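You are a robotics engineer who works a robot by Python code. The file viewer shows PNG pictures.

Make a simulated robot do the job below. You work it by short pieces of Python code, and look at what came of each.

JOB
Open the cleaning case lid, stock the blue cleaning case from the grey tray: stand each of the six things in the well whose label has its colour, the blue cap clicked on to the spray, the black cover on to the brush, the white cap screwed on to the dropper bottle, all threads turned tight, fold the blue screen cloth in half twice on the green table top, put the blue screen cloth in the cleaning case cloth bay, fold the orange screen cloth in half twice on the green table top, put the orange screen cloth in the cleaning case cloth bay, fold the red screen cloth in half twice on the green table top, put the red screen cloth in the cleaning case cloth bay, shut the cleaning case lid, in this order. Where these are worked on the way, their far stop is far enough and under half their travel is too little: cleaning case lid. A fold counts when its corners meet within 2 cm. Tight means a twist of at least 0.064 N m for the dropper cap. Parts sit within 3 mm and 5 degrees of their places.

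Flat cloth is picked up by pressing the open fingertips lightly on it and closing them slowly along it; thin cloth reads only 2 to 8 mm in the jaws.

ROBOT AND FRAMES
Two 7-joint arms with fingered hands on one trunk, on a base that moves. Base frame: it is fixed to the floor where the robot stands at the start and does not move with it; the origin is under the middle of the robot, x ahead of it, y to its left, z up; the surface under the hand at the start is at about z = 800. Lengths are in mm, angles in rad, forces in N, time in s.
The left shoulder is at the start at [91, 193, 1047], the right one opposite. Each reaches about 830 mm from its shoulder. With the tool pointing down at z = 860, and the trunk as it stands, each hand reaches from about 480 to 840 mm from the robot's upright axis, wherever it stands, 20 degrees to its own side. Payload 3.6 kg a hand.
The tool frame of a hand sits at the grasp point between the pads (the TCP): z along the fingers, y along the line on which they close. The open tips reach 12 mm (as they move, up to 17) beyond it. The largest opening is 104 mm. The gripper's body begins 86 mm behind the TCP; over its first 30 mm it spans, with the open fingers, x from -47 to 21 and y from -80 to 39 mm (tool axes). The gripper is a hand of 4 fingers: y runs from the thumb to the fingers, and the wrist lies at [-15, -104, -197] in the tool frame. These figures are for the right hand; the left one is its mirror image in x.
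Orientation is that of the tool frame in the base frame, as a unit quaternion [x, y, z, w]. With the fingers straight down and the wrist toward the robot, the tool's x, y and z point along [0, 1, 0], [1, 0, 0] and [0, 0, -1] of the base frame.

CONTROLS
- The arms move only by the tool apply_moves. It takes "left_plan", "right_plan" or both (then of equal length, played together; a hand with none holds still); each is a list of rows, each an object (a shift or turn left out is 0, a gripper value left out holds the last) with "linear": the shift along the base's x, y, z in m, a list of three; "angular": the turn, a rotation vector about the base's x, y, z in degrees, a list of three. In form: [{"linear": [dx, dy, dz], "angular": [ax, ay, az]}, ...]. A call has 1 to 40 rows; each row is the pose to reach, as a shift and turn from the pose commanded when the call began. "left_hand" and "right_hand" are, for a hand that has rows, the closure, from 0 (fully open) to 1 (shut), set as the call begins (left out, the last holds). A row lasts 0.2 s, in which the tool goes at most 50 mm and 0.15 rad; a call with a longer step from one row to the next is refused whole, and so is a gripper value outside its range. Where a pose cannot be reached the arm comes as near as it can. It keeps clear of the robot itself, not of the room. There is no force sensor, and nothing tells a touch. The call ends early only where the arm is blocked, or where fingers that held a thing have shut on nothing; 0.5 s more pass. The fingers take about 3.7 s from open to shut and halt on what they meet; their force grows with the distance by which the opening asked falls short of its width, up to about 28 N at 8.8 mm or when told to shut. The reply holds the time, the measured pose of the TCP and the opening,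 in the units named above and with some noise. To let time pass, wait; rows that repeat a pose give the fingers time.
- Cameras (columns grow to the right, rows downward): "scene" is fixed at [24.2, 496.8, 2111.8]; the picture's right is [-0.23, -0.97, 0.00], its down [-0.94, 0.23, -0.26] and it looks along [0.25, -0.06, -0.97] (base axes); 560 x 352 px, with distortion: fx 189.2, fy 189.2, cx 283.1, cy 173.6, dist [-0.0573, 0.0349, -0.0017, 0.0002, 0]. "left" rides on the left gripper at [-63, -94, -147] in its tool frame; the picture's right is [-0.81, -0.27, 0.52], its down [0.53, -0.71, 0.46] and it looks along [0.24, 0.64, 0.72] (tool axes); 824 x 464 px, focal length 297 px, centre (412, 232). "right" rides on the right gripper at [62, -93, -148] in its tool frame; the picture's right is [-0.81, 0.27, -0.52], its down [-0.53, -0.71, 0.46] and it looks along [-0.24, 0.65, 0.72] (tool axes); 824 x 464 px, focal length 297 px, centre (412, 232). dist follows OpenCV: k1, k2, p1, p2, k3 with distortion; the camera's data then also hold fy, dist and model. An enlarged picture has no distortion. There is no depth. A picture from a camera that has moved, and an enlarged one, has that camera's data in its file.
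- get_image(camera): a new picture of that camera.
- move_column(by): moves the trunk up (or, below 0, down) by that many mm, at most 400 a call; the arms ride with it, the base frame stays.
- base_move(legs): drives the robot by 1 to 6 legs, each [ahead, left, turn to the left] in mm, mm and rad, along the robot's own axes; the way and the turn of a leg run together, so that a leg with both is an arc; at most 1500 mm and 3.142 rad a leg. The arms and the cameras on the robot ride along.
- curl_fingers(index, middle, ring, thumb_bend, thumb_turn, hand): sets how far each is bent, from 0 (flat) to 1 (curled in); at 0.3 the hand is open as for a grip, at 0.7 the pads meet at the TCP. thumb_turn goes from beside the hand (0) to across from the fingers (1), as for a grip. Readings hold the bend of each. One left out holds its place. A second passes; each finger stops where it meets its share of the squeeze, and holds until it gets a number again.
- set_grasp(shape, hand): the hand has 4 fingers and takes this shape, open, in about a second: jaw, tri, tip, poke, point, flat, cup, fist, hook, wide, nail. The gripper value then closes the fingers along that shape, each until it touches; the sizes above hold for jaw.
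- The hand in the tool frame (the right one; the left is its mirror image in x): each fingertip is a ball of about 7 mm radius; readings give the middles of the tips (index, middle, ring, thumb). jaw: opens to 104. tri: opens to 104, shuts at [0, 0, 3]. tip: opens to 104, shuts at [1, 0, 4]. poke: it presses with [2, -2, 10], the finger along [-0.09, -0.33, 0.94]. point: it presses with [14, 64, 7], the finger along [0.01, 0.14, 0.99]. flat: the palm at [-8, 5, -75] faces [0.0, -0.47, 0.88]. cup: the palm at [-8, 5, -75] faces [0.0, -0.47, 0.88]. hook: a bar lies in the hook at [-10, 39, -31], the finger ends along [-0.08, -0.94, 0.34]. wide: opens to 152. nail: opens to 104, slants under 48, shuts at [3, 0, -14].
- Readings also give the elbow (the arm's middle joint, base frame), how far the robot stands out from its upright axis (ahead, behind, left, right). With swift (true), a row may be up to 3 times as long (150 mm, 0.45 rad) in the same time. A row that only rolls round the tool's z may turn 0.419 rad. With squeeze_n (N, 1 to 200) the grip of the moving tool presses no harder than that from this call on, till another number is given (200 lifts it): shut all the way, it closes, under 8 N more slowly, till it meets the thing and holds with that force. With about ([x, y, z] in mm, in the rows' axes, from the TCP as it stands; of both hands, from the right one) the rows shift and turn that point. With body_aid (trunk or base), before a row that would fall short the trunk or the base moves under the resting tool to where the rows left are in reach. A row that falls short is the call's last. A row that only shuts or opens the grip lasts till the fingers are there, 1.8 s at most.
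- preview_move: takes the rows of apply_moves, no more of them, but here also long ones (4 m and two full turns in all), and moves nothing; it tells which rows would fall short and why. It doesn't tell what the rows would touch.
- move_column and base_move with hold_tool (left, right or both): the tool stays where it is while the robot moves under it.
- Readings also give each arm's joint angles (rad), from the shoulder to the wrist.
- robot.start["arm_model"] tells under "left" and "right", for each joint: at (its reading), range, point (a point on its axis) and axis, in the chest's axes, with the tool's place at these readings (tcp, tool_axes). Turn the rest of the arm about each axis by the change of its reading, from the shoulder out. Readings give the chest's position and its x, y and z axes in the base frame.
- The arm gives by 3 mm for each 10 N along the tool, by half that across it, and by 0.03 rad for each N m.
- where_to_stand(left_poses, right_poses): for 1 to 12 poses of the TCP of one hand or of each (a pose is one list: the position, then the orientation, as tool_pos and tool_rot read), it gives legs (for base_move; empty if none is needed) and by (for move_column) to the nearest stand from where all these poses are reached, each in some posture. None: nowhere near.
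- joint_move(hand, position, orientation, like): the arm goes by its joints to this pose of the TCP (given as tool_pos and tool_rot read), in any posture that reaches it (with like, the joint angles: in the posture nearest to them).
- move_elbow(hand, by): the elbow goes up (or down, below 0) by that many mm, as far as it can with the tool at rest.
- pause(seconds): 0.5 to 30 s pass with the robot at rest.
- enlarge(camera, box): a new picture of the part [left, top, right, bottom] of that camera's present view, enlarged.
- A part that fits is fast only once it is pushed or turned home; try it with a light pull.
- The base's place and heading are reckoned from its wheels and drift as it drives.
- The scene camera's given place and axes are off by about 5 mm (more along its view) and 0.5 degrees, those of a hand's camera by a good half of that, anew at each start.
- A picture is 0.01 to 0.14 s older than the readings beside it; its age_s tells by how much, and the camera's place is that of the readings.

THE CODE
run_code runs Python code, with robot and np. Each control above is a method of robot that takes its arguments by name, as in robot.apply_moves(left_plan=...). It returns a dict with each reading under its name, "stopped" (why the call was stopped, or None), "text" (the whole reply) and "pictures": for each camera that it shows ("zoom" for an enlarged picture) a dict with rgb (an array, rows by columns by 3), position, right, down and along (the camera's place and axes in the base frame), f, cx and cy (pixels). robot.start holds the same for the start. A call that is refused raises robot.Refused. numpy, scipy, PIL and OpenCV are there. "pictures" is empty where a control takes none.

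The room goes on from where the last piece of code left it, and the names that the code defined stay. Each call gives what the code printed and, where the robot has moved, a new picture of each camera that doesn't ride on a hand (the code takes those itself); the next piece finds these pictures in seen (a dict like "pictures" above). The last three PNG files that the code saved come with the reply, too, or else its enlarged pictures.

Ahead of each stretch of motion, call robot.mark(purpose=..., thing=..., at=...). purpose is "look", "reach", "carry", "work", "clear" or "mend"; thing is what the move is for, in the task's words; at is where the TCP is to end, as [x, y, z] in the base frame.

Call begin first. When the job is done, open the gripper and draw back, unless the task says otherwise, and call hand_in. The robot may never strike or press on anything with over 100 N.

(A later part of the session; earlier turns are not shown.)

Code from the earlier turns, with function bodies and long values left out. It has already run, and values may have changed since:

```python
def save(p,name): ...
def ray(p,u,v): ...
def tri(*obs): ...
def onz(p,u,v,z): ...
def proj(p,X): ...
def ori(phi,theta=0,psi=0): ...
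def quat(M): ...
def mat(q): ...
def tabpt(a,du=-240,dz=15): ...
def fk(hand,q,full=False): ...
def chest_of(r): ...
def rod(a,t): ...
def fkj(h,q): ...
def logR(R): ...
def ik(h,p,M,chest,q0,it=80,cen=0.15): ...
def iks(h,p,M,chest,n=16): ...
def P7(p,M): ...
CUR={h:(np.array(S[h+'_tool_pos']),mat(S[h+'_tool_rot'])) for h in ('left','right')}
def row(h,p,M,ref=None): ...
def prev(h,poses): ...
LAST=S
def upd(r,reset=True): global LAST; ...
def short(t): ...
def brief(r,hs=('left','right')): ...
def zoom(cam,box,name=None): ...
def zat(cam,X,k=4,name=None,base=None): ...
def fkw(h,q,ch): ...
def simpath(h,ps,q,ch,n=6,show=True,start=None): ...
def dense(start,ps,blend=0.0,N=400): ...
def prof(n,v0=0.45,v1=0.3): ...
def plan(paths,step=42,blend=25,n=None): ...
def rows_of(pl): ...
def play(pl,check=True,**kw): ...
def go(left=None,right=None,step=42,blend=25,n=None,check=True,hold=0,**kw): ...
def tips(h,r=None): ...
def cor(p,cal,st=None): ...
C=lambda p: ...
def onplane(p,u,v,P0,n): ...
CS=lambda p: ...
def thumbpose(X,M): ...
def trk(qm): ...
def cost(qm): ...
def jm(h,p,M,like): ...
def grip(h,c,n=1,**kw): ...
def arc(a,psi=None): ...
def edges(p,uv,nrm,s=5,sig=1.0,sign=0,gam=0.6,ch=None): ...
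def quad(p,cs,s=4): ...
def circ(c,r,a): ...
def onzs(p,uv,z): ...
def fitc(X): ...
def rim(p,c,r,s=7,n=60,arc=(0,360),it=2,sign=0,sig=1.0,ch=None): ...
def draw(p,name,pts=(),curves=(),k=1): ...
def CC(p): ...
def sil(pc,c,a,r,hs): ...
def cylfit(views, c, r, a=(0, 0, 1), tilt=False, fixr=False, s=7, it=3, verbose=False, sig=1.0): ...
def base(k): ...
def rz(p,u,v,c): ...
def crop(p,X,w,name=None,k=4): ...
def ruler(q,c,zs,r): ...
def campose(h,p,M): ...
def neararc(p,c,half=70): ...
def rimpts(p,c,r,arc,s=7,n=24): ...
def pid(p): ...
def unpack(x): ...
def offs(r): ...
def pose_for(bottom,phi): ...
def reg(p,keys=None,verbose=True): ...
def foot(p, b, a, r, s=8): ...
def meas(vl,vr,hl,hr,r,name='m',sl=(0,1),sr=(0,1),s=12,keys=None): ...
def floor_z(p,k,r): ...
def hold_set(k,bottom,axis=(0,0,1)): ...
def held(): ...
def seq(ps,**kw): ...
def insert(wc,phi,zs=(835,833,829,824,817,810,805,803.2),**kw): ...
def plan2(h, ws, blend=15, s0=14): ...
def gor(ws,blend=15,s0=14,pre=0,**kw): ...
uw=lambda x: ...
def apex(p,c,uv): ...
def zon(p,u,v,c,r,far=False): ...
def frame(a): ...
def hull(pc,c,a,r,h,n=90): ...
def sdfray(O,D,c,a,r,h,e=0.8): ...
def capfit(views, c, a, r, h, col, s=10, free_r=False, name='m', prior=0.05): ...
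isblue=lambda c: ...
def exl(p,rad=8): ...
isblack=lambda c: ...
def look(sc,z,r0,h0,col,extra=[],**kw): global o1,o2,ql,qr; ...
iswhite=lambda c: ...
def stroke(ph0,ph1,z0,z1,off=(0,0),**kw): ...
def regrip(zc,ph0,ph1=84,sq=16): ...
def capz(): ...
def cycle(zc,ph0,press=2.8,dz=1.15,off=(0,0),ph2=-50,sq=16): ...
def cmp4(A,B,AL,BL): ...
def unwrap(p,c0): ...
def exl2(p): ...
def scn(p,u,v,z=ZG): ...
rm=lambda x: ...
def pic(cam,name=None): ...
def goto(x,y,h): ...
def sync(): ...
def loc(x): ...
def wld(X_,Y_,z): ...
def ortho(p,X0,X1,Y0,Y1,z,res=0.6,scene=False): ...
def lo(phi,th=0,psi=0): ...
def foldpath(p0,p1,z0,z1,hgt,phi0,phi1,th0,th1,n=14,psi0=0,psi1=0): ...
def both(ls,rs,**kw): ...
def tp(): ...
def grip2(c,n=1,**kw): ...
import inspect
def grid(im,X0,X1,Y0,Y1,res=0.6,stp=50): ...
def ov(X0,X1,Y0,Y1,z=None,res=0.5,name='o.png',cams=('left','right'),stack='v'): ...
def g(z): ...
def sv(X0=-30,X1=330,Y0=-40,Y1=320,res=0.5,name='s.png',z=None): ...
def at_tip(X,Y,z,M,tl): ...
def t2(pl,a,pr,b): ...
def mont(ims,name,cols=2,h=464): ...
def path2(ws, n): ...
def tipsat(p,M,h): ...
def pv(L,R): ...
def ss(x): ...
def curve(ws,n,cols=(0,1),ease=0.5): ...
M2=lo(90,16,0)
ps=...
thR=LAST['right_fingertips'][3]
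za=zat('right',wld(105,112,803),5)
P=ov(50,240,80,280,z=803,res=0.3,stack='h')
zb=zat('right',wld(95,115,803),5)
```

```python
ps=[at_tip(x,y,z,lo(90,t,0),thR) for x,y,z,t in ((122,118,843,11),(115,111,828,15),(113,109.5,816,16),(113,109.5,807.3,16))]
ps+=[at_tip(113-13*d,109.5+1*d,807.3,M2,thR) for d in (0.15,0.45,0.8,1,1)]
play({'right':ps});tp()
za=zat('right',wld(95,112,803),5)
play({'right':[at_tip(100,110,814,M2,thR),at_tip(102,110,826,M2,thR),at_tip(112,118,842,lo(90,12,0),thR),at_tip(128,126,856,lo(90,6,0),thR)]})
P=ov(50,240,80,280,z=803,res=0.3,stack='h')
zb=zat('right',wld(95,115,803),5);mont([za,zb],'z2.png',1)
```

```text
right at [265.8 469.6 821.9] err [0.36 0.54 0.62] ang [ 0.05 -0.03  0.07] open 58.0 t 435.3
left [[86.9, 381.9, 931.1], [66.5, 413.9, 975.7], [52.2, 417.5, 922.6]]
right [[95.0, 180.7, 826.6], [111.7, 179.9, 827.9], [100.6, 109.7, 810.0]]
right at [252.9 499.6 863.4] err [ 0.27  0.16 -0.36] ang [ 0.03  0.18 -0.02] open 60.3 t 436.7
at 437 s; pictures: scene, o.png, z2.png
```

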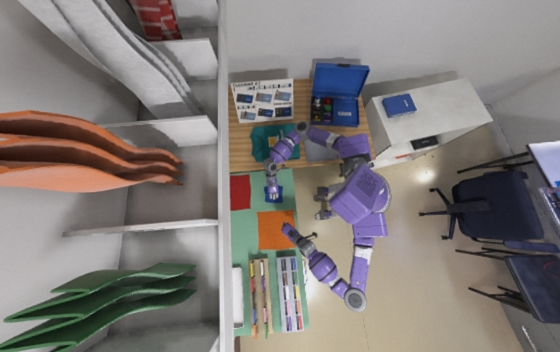

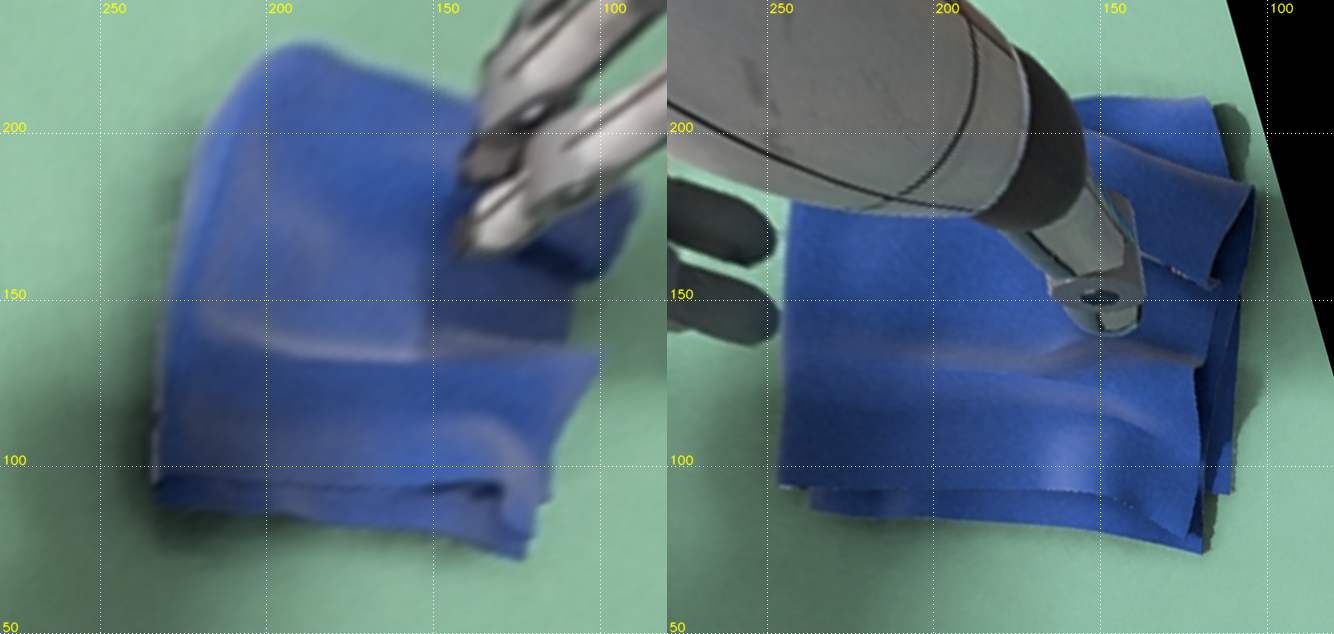

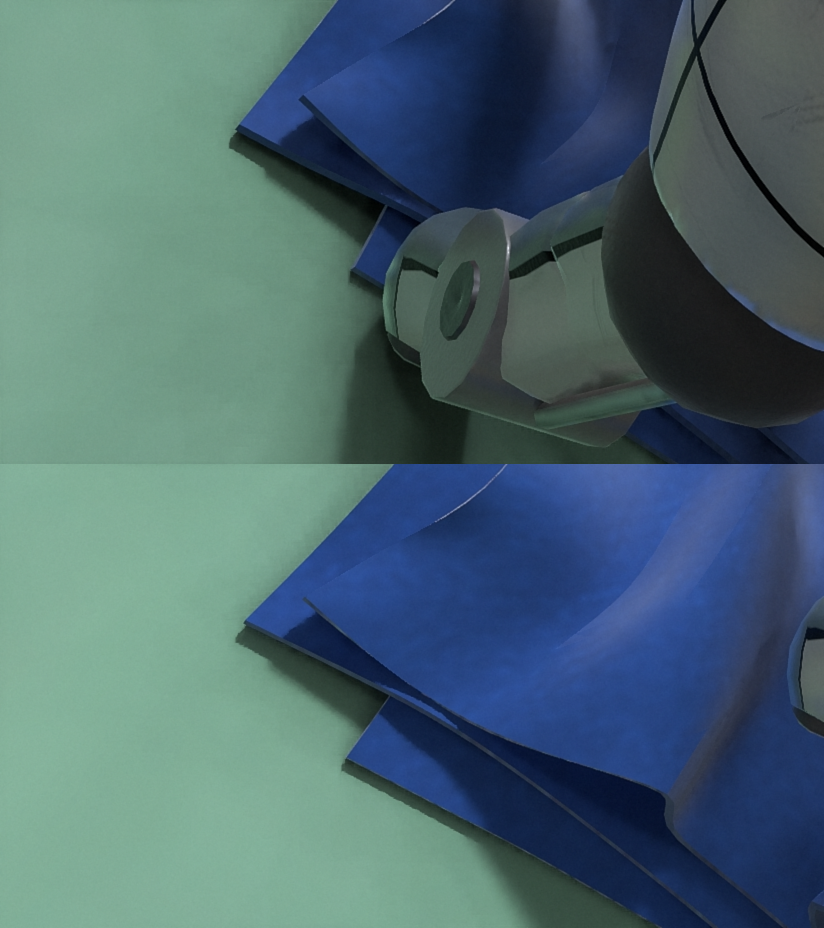

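```python
ps=[at_tip(x,y,z,lo(90,t,0),thR) for x,y,z,t in ((112,129,850,9),(94,132,838,13),(84,133,826,16),(82,133,816,16),(82,133,808.3,16))]
ps+=[at_tip(82+11*d,133-4*d,808.3,M2,thR) for d in (0.15,0.45,0.8,1,1)]
play({'right':ps});tp()
play({'right':[at_tip(93,129,815,M2,thR),at_tip(95,130,828,M2,thR),at_tip(106,134,845,lo(90,12,0),thR),at_tip(124,142,858,lo(90,6,0),thR)]})
P=ov(50,240,80,280,z=803,res=0.3,stack='h')
za=zat('left',wld(130,160,805),4);zb=zat('right',wld(92,118,803),5);mont([za,zb],'z2.png',1)
```

```text
right at [245.3 464.7 824. ] err [-0.77 -0.34  1.72] ang [-0.14 -0.   -0.15] open 58.2 t 439.2
left [[86.6, 382.0, 931.2], [66.1, 414.1, 975.8], [51.8, 417.7, 922.7]]
right [[87.2, 200.2, 828.7], [103.9, 199.4, 830.0], [93.3, 129.7, 810.5]]
right at [236.3 497.9 865.2] err [ 0.1  -0.09 -0.56] ang [-0.22  0.12  0.08] open 59.5 t 440.5
at 440 s; pictures: scene, o.png, z2.png
```

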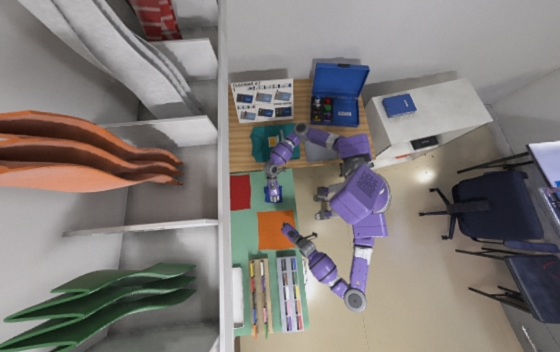

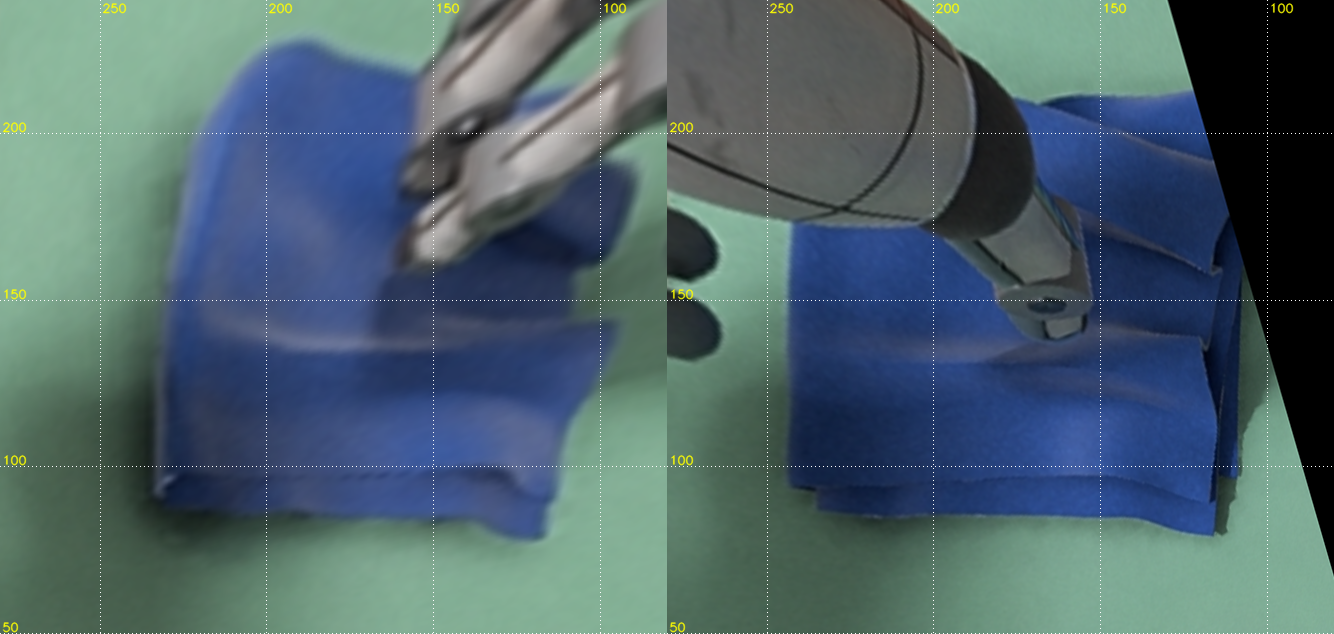

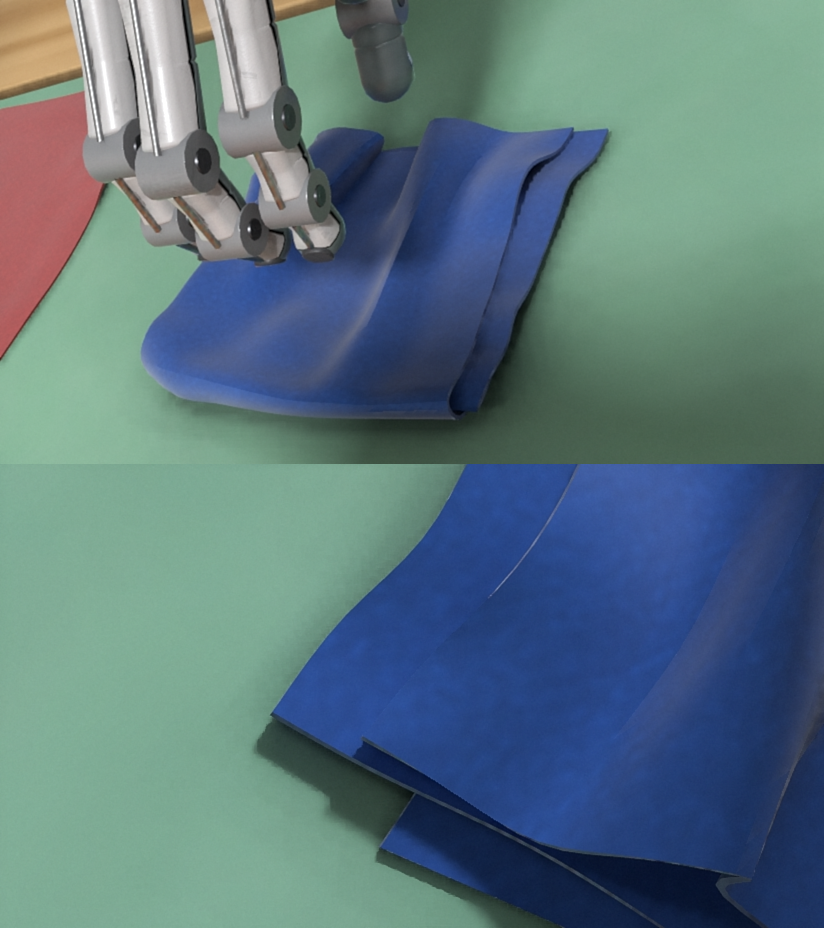

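```python
robot.mark(purpose='mend',thing='blue screen cloth',at=wld(105,117,811).tolist())
def cur(h): return np.r_[loc(CUR[h][0]),CUR[h][0][2]]
a0=cur('left');b0=cur('right');a1=np.array([105.5,117.3,828]);b1=np.array([240,225,895.])
L=[];R=[]
for s in np.linspace(0,1,13)[1:]:
    e=ss(s);er=ss(s/0.55)
    a=a0+(a1-a0)*np.array([ss((s-0.4)/0.6),e,ss((s-0.25)/0.75)]);b=b0+(b1-b0)*er
    L.append((wld(*a),lo(-46+22.6*e,9.6-8.4*e)));R.append((wld(*b),lo(90,6-5*er)))
both(L,R)
tp()
ML=lo(-23.4,1.2)
za=zat('left',wld(105,117,803),4)
P=ov(50,240,80,280,z=803,res=0.3,stack='h')
mont([za],'z2.png',1)
```

```text
left at [294.4 468.9 828.1] err [ 0.75 -0.65  0.1 ] ang [ 0.02  0.1  -0.12] open 32.5 t 443.3
right at [208.4 619.8 895.1] err [0.09 0.56 0.1 ] ang [0.01 0.06 0.08] open 59.5 t 443.3
left [[127.7, 106.7, 825.3], [103.2, 125.5, 875.0], [81.3, 126.6, 824.5]]
right [[234.4, 260.9, 890.4], [251.1, 260.5, 891.9], [239.9, 187.7, 890.8]]
at 443 s; pictures: scene, o.png, z2.png
```

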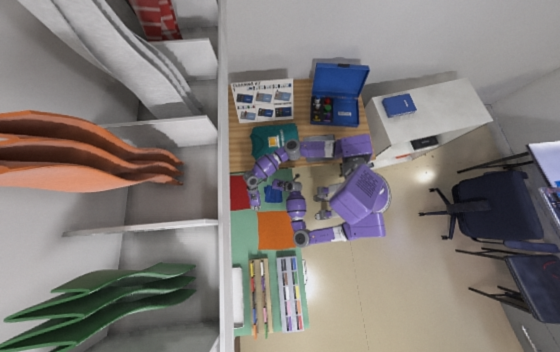

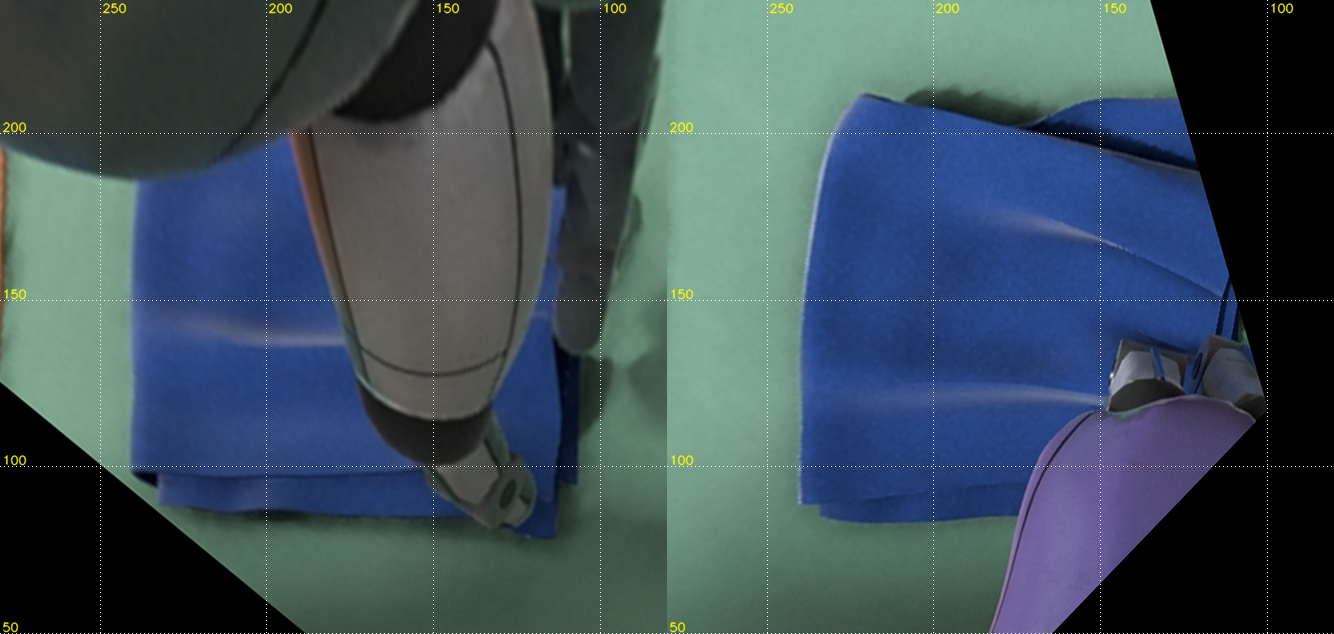

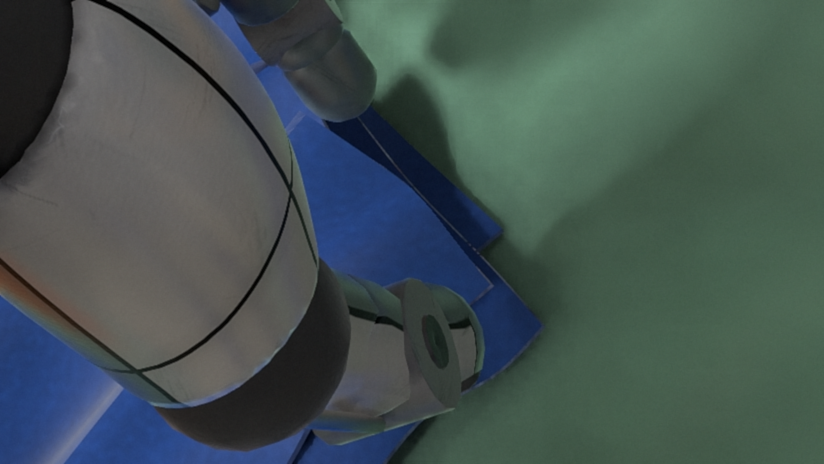

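```python
ML=lo(-23.4,0.4)
play({'left':[(wld(107.3,117,z),ML) for z in (820,814,809)]});tp()
grip('left',0.79,n=2,squeeze_n=14);tp()
play({'left':[(wld(107.3,117,815),ML),(wld(107,118,828),ML),(wld(104,128,846),ML),(wld(98,152,864),lo(-25,2)),(wld(92,185,876),lo(-28,4))]})
P=ov(50,240,80,280,z=803,res=0.3,stack='h')
za=zat('left',wld(92,118,803),5);zb=zat('right',wld(92,118,803),5);mont([za,zb],'z2.png',1)
```

```text
left at [295.  470.2 813.3] err [ 0.77 -1.08  4.3 ] ang [ 0.23 -0.31 -0.12] open 33.0 t 444.1
left [[129.1, 106.3, 810.3], [105.0, 125.2, 860.2], [84.1, 127.0, 809.9]]
right [[233.9, 261.0, 890.6], [250.6, 260.6, 892.1], [239.4, 187.8, 891.0]]
left open 16.1 tips [[-1.8, 7.2, 2.1], [7.8, -3.1, -52.2], [25.5, -6.6, -61.9], [-0.4, -10.8, 1.1]] pos [294.7, 469.4, 811.5] t 445.4 
left [[111.4, 111.7, 809.4], [105.6, 124.9, 863.7], [95.5, 120.2, 810.3]]
right [[234.0, 260.9, 890.6], [250.7, 260.5, 892.1], [239.5, 187.7, 891.0]]
left at [224.8 465.7 876.9] err [ 0.13 -1.11  0.9 ] ang [ 0.21 -0.06 -0.12] open 14.0 t 447.1
at 447 s; pictures: scene, o.png, z2.png
```

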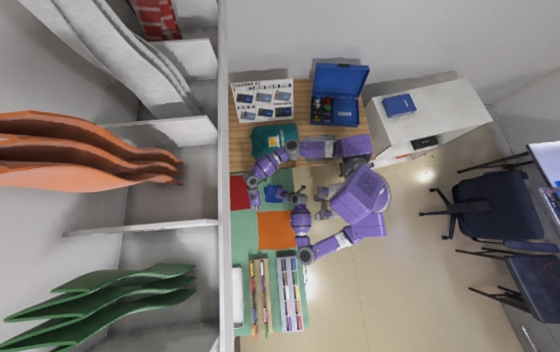

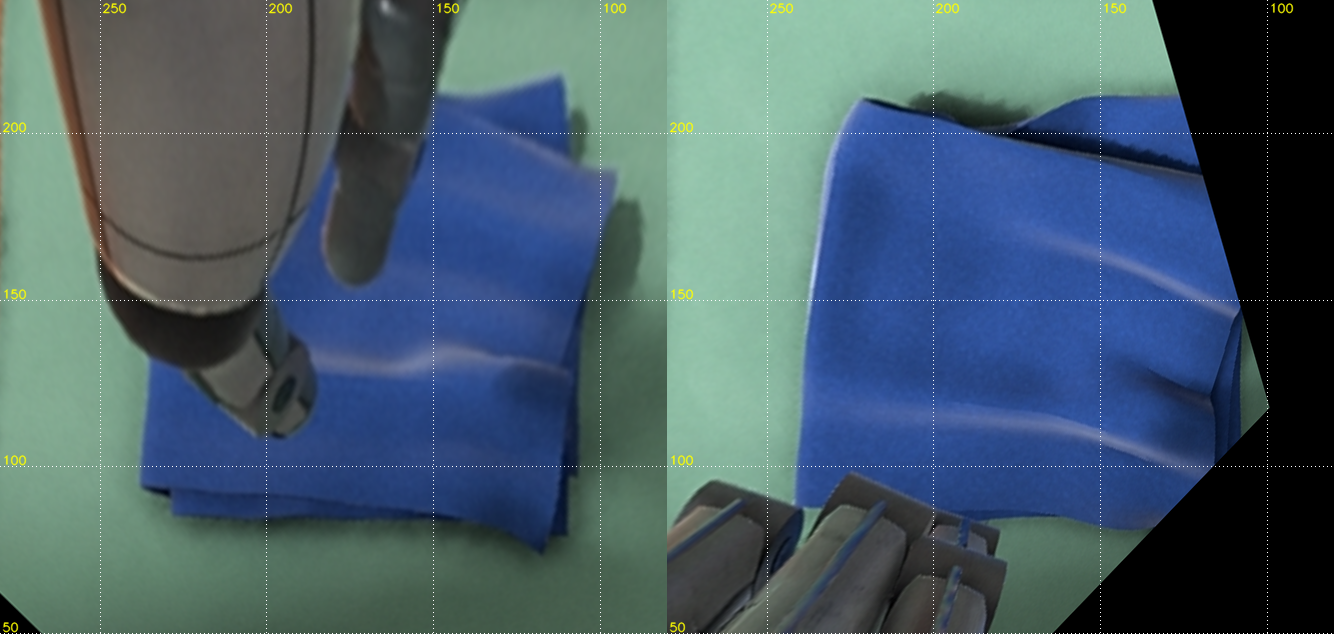

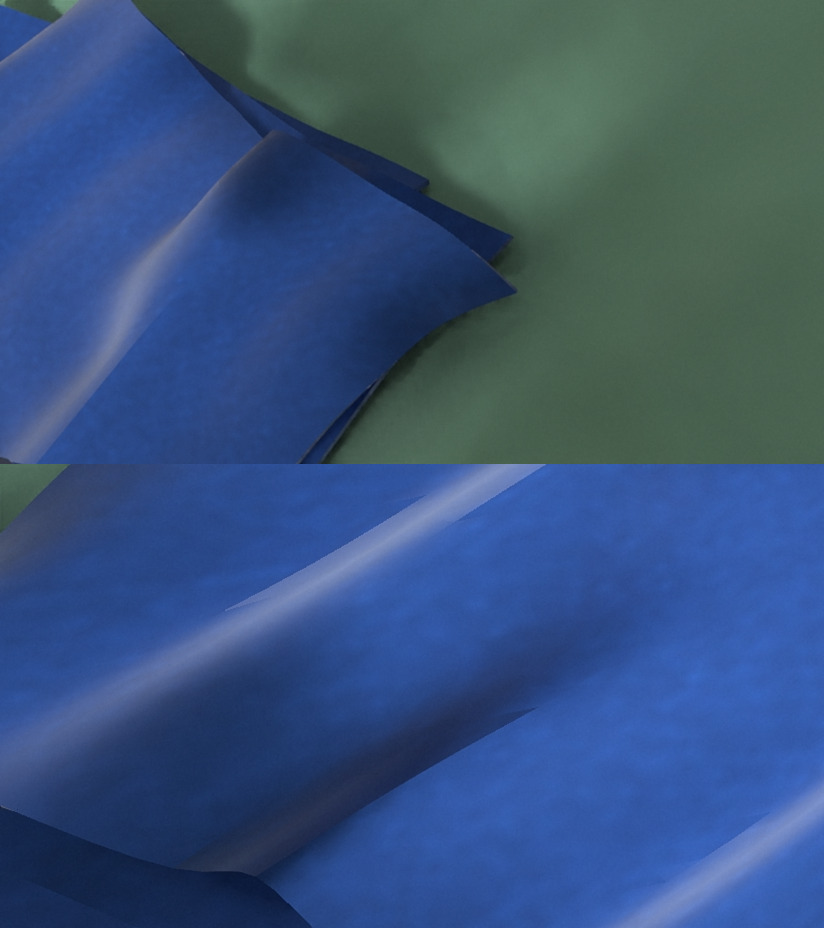

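```python
ML=lo(-26,1)
ps=[(wld(x,y,z),ML) for x,y,z in ((94,165,862),(97,142,842),(99,131,826),(99,130,818),(99,130,812.3))]+[(wld(99+15*d,130-2*d,812.3),ML) for d in (0.15,0.45,0.8,1,1)]
play({'left':ps});tp()
play({'left':[(wld(114,128,818),ML),(wld(113,130,831),ML),(wld(108,140,848),ML),(wld(100,162,866),lo(-27,2)),(wld(92,192,878),lo(-28,4))]})
P=ov(50,240,80,280,z=803,res=0.3,stack='h')
za=zat('left',wld(92,118,803),5);mont([za],'z2.png',1)
```

```text
left at [285.1 477.3 814.7] err [ 0.69 -2.32  2.4 ] ang [ 0.17 -0.1  -0.17] open 19.5 t 449.7
left [[127.1, 118.9, 811.2], [113.0, 136.6, 861.5], [94.0, 135.5, 811.0]]
right [[233.8, 261.0, 890.6], [250.5, 260.6, 892.1], [239.3, 187.8, 891.0]]
left at [217.8 466.7 879. ] err [ 0.04 -1.2   1.  ] ang [-0.01 -0.35  0.12] open 21.8 t 451.3
at 451 s; pictures: scene, o.png, z2.png
```

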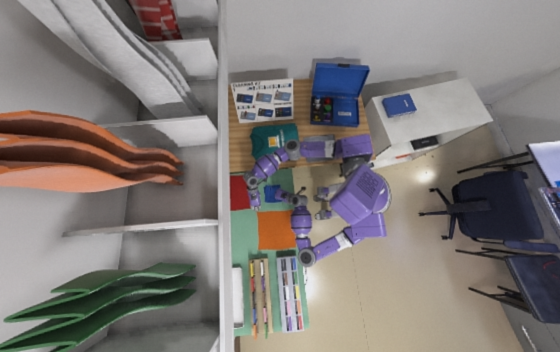

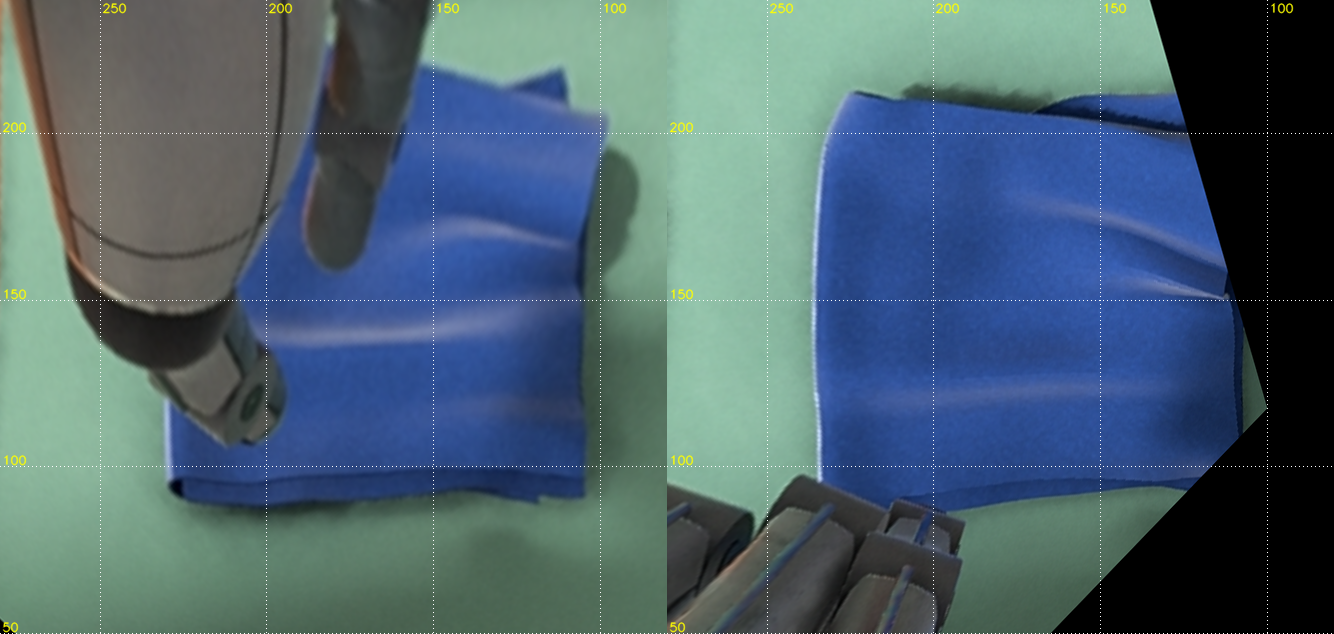

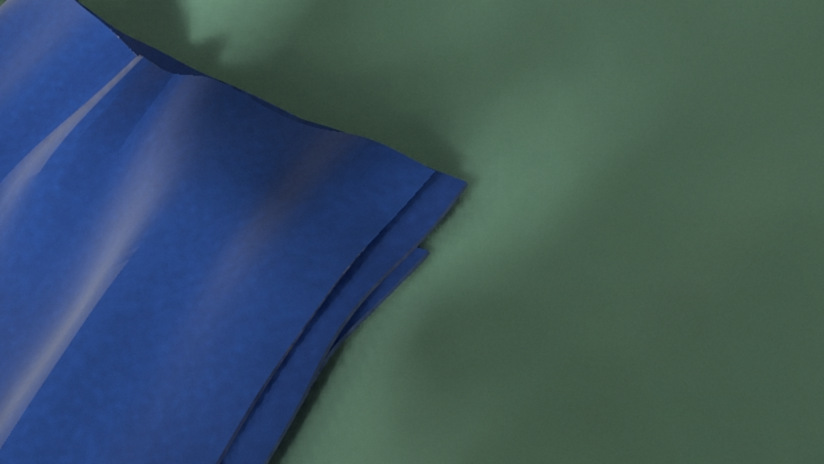

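```python
robot.mark(purpose='reach',thing='blue screen cloth',at=wld(150,215,812).tolist())
a0=cur('left');b0=cur('right');a1=np.array([70,400,930.]);b1=np.array([150,175,862.])
L=[];R=[]
for s in np.linspace(0,1,11)[1:]:
    e=ss(s/0.8);er=ss((s-0.25)/0.75)
    L.append((wld(*(a0+(a1-a0)*e)),lo(-28-12*e,4+6*e)));R.append((wld(*(b0+(b1-b0)*er)),lo(90,1+21*er)))
both(L,R)
P=ov(50,240,80,280,z=803,res=0.3,stack='h')
za=zat('left',wld(140,170,805),4);zb=zat('right',wld(105,112,803),6);zc=zat('right',wld(150,112,803),2.5);mont([za,zb,zc],'z2.png',2)
```

```text
left at [  9.  478.  930.4] err [ 0.12 -0.71  0.4 ] ang [-0.07 -0.08 -0.02] open 21.8 t 453.7
right at [243.8 523.1 861.7] err [ 0.18  0.57 -0.3 ] ang [ 0.21  0.24 -0.21] open 59.5 t 453.7
at 454 s; pictures: scene, o.png, z2.png
```

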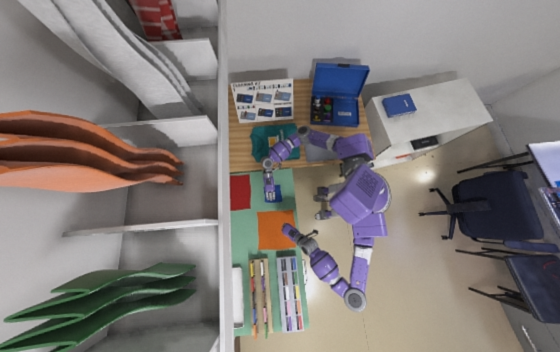

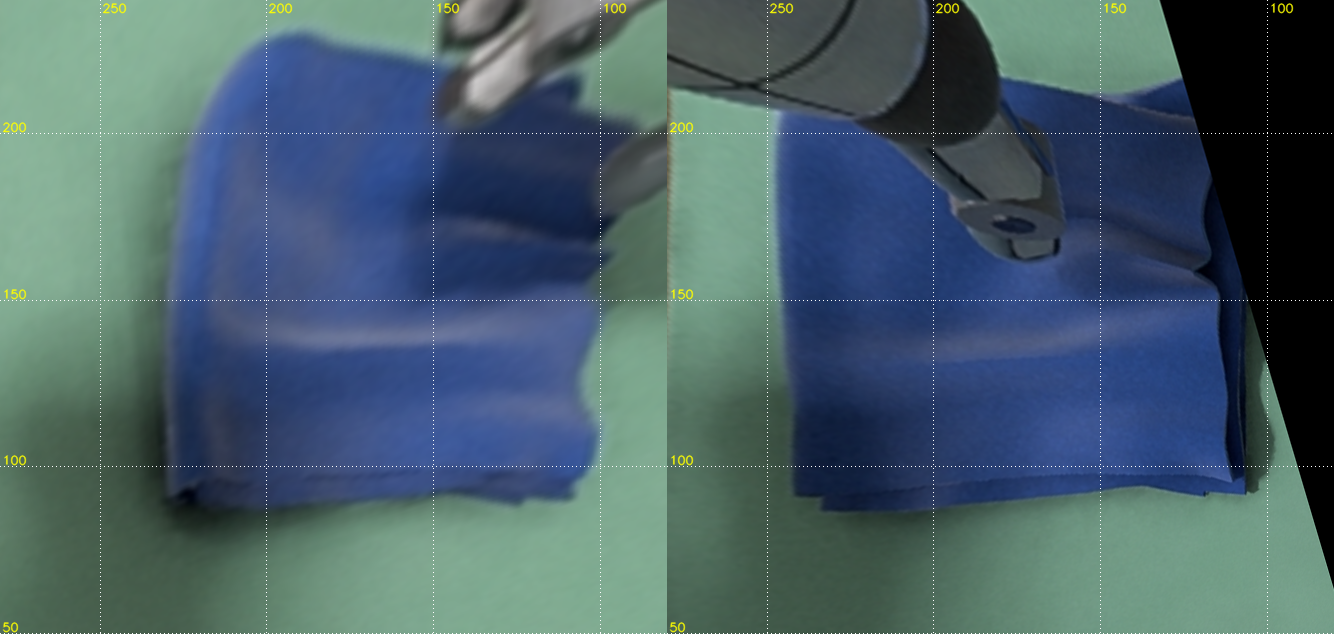

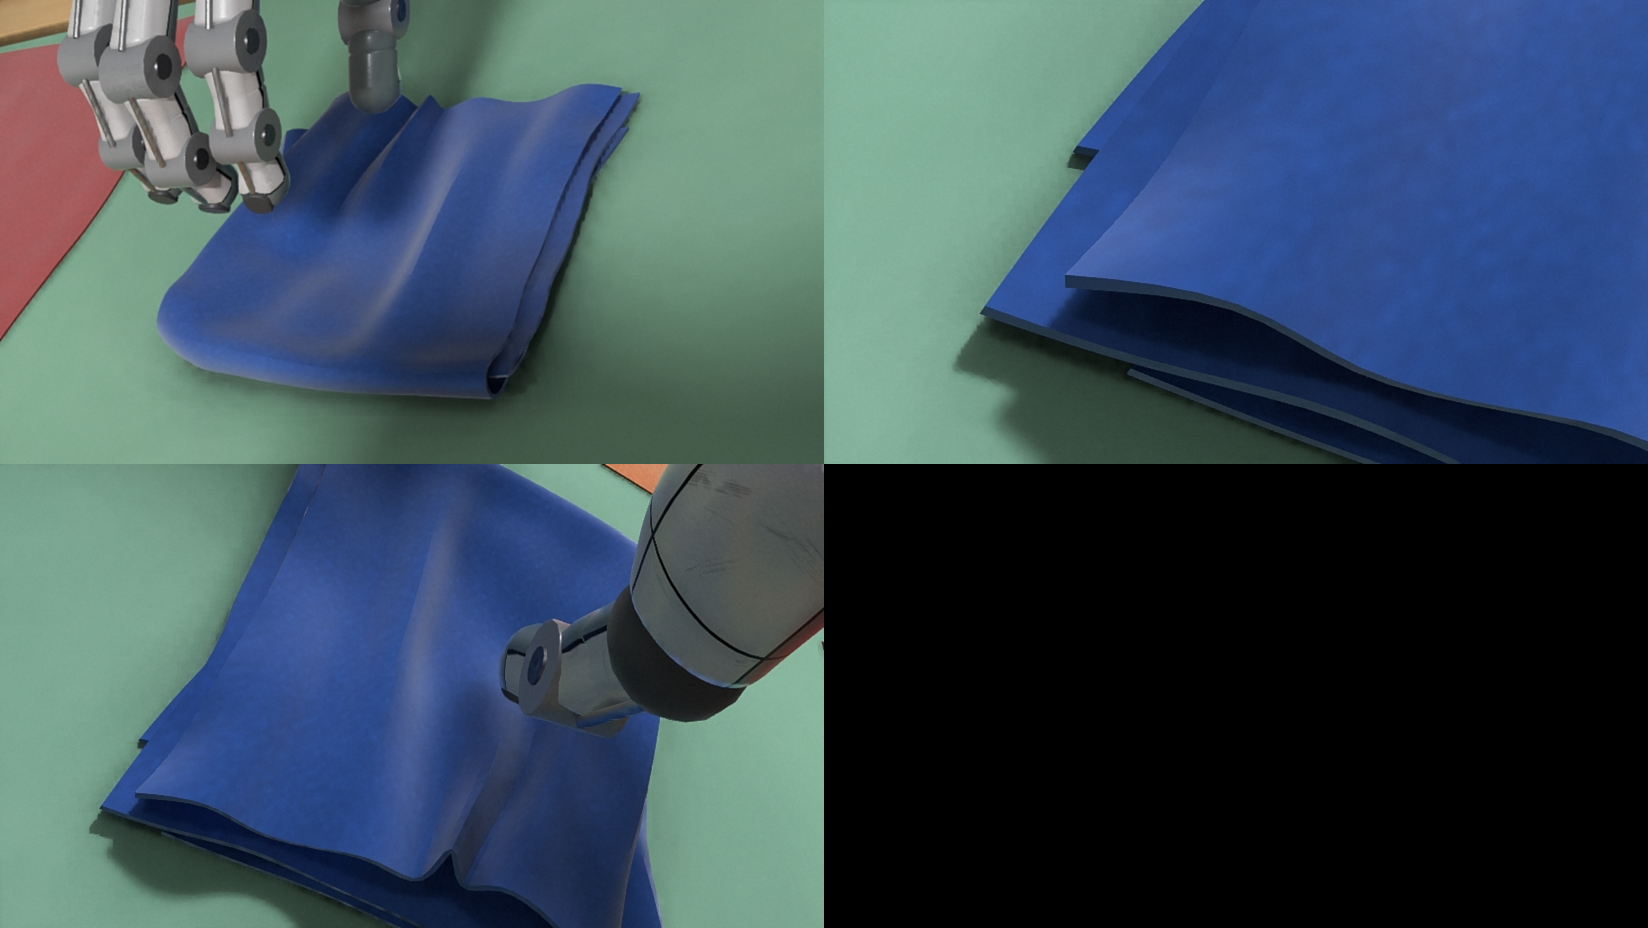

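```python
cs={}
for n,a,b in (('Tr',(242,277),(619,86)),('Br',(157,312),(640,94)),('bot',(250,151),(629,127))):
    X,res=tri((zb,*a),(za,*b));cs[n]=np.r_[loc(X),X[2]];print(n,cs[n].round(1),res)
for z_ in (800.5,802,804):
    X=onz(zb,304,372,z_);c=np.r_[loc(X),z_];print('Bl',c.round(1),{n:round(float(np.linalg.norm(c-v)),1) for n,v in cs.items()})
for n,a,z_ in (('Tr',(242,277),806),('Br',(157,312),803),('bot',(250,151),801)): print(n,loc(onz(zb,*a,z_)))
```

```text
Tr [ 97.1 106.5 801. ] [1.6 1.6]
Br [ 93.  104.7 795.5] [1.29 1.29]
bot [ 92.4 117.9 794.2] [1.19 1.19]
Bl [103.  101.9 800.5] {'Tr': 7.5, 'Br': 11.5, 'bot': 20.2}
Bl [102.9 101.2 802. ] {'Tr': 7.9, 'Br': 12.3, 'bot': 21.2}
Bl [102.7 100.4 804. ] {'Tr': 8.8, 'Br': 13.6, 'bot': 22.5}
Tr [ 95.33 103.61]
Br [ 91.6  100.98]
bot [ 91.14 114.  ]
at 454 s; pictures: none, as the robot has not moved
```

```python
cs={}
for n,a,b in (('Tr',(242,277),(619,86)),('Br',(157,312),(640,94)),('bot',(250,151),(629,127))):
    X,res=tri((C(zb),*a),(C(za),*b));cs[n]=np.r_[loc(X),X[2]];print(n,cs[n].round(1),res)
for z_ in (800.5,802,804):
    X=onz(C(zb),304,372,z_);c=np.r_[loc(X),z_];print('Bl',c.round(1),{n:round(float(np.linalg.norm(c-v)),1) for n,v in cs.items()})
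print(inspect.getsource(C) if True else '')
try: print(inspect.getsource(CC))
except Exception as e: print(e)
```

```text
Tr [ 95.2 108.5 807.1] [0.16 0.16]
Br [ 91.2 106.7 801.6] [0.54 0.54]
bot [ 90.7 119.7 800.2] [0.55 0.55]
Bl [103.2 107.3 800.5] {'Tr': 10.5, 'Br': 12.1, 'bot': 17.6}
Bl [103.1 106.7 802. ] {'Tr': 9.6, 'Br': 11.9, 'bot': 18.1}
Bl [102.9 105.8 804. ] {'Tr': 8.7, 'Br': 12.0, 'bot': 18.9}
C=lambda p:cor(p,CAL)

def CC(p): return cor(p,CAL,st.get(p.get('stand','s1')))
at 454 s; pictures: none, as the robot has not moved
```

```python
robot.mark(purpose='reach',thing='blue screen cloth',at=wld(146,222,812).tolist())
MR=lo(90,-2.3)
ws=[(149,186,858,17),(148,200,852,11),(147,213,845,5),(146,221,837,0),(146,223,828,-2.3),(146,223,820,-2.3),(146,223,814.5,-2.3),(146,223,811.3,-2.3)]
play({'right':[(wld(x,y,z),lo(90,t)) for x,y,z,t in ws]},right_hand=0.7)
tp()
za=zat('left',wld(146,215,810),5)
robot.mark(purpose='carry',thing='blue screen cloth',at=wld(146,210,840).tolist())
play({'right':[(wld(146,223-13*s,811.3),MR) for s in (0.15,0.4,0.65,0.9,1,1,1)]},right_hand=1,squeeze_n=14)
tp();print(LAST['right_fingertips'])
zb=zat('left',wld(146,210,810),5)
play({'right':[(wld(146,210-d,z),MR) for d,z in ((0,815),(1,823),(3,835),(6,848))]})
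zc=zat('left',wld(146,190,825),3.5);zd=zat('right',wld(130,170,815),1.6)
mont([za,zb,zc,zd],'z1.png')
```

```text
right at [195.3 526.3 812.8] err [-0.28  0.21  1.5 ] ang [-0.13  0.2   0.24] open 32.2 t 455.6
left [[83.0, 388.4, 929.9], [65.5, 414.4, 975.3], [54.5, 411.6, 923.9]]
right [[140.0, 245.5, 807.9], [156.7, 246.6, 807.6], [146.2, 200.3, 810.9]]
right at [207.1 524.5 814.6] err [-1.32  0.45  3.3 ] ang [-0.05  0.27  0.24] open 0.0 t 457.4
left [[82.8, 388.3, 929.8], [65.2, 414.4, 975.2], [54.3, 411.6, 923.8]]
right [[139.6, 222.9, 809.4], [157.1, 220.8, 808.9], [146.6, 202.2, 810.7]]
[[6.6, 11.7, 4.8], [-10.9, 9.6, 5.3], [-27.3, 1.1, 0.3], [-0.3, -9.0, 4.2]]
right at [214.5 523.8 848. ] err [0.15 0.68 0.  ] ang [-0.13  0.2   0.24] open 0.0 t 459.1
at 459 s; pictures: scene, z1.png
```

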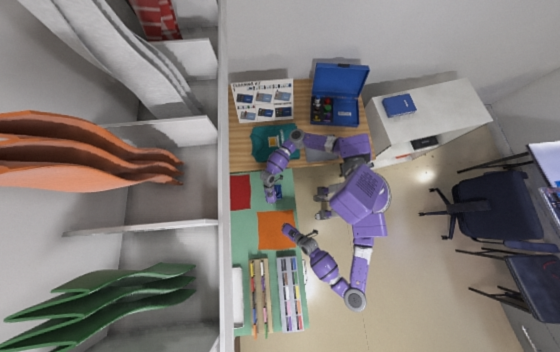

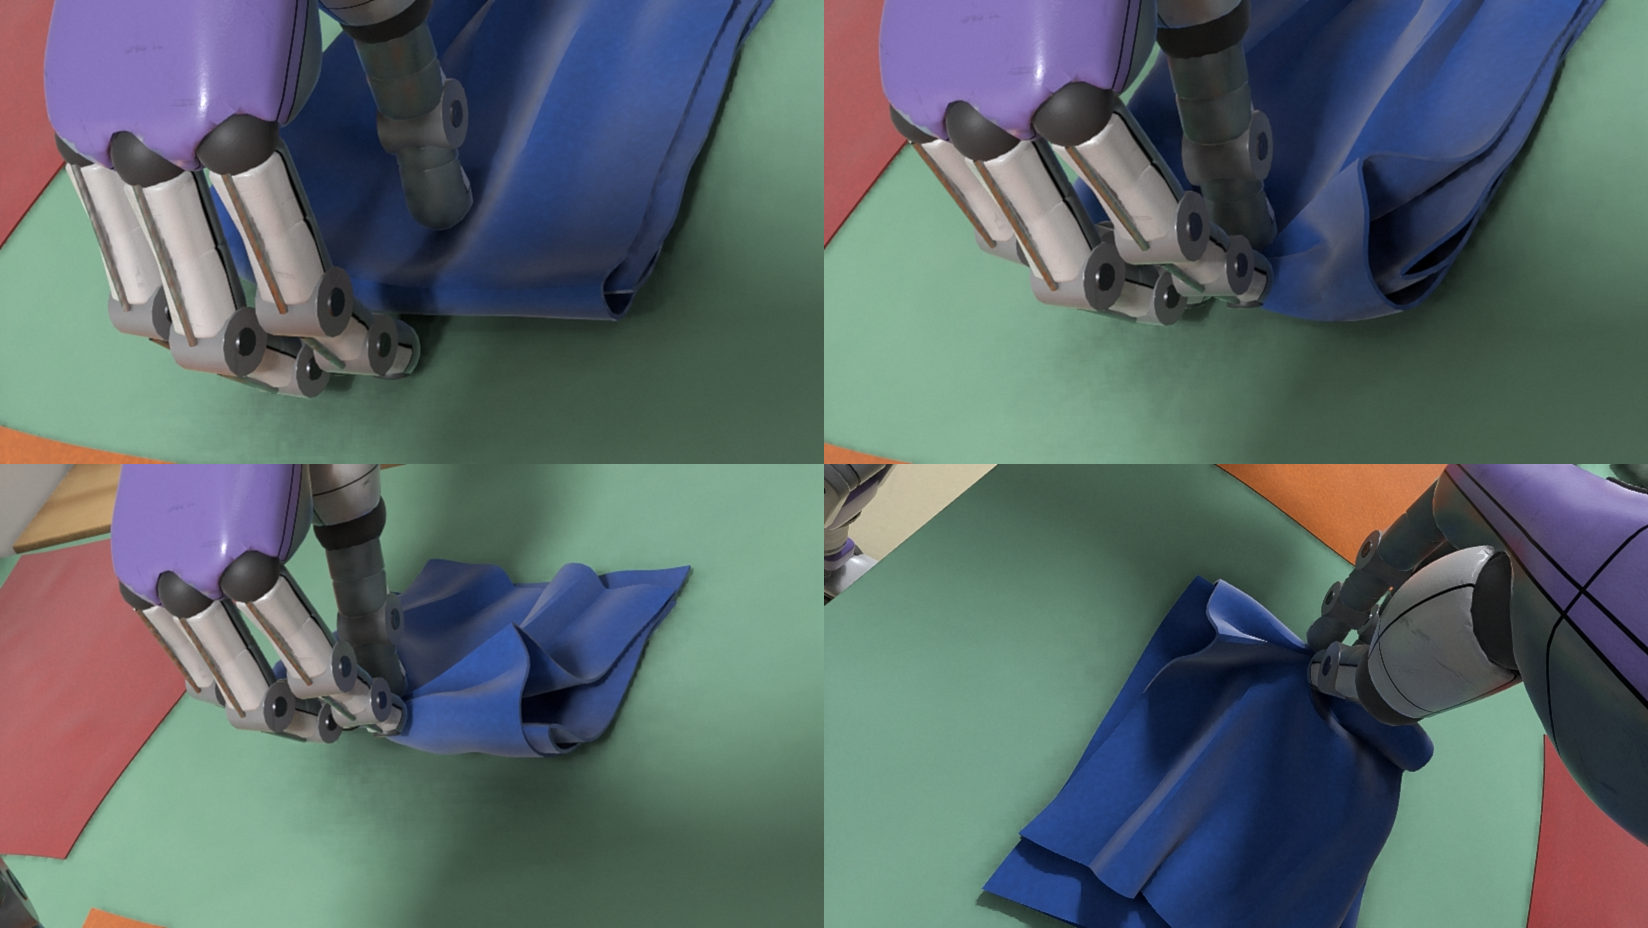

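```python
Q=curve([(204,848),(190,885),(165,925),(140,960),(125,985)],9)
play({'right':[(wld(146,y,z),lo(90,-2.3)) for y,z in Q]})
tp()
zc=zat('left',wld(140,125,915),3.0);zd=zat('right',wld(130,125,900),1.8)
mont([zc,zd],'z1.png',1)
```

```text
right at [292.6 511.1 985.1] err [0.22 0.34 0.1 ] ang [-0.13  0.2   0.24] open 0.0 t 461.3
left [[83.2, 388.4, 929.8], [65.7, 414.4, 975.2], [54.7, 411.7, 923.8]]
right [[140.1, 131.2, 980.7], [157.9, 129.1, 980.7], [145.3, 119.4, 982.2]]
at 462 s; pictures: scene, z1.png
```

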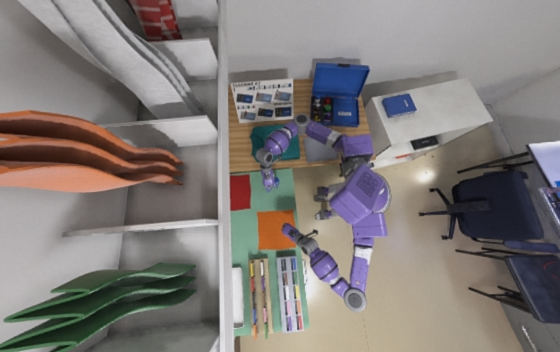

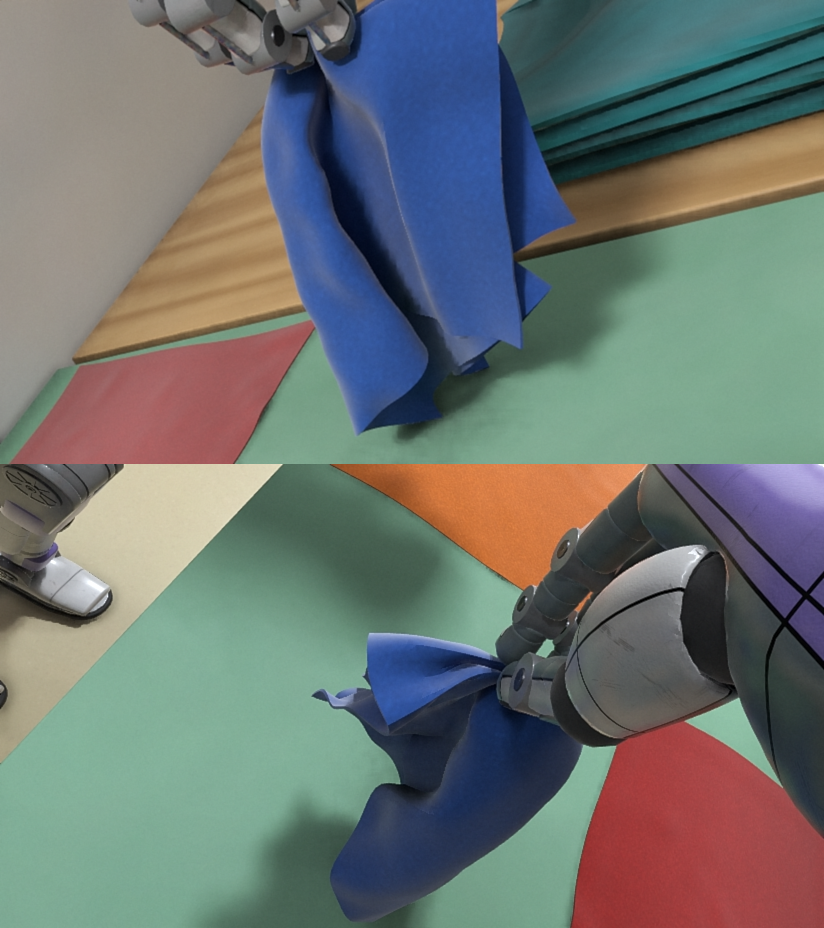

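```python
za=zat('left',wld(110,125,950),4.0);zb=zat('left',wld(125,125,870),4.5);zc=zat('right',wld(100,120,930),4);zd=zat('right',wld(125,120,880),3)
mont([za,zb,zc,zd],'z1.png')
zz=sv(20,260,0,250,res=0.4,z=900)
```

```text
at 462 s; pictures: z1.png, s.png
```

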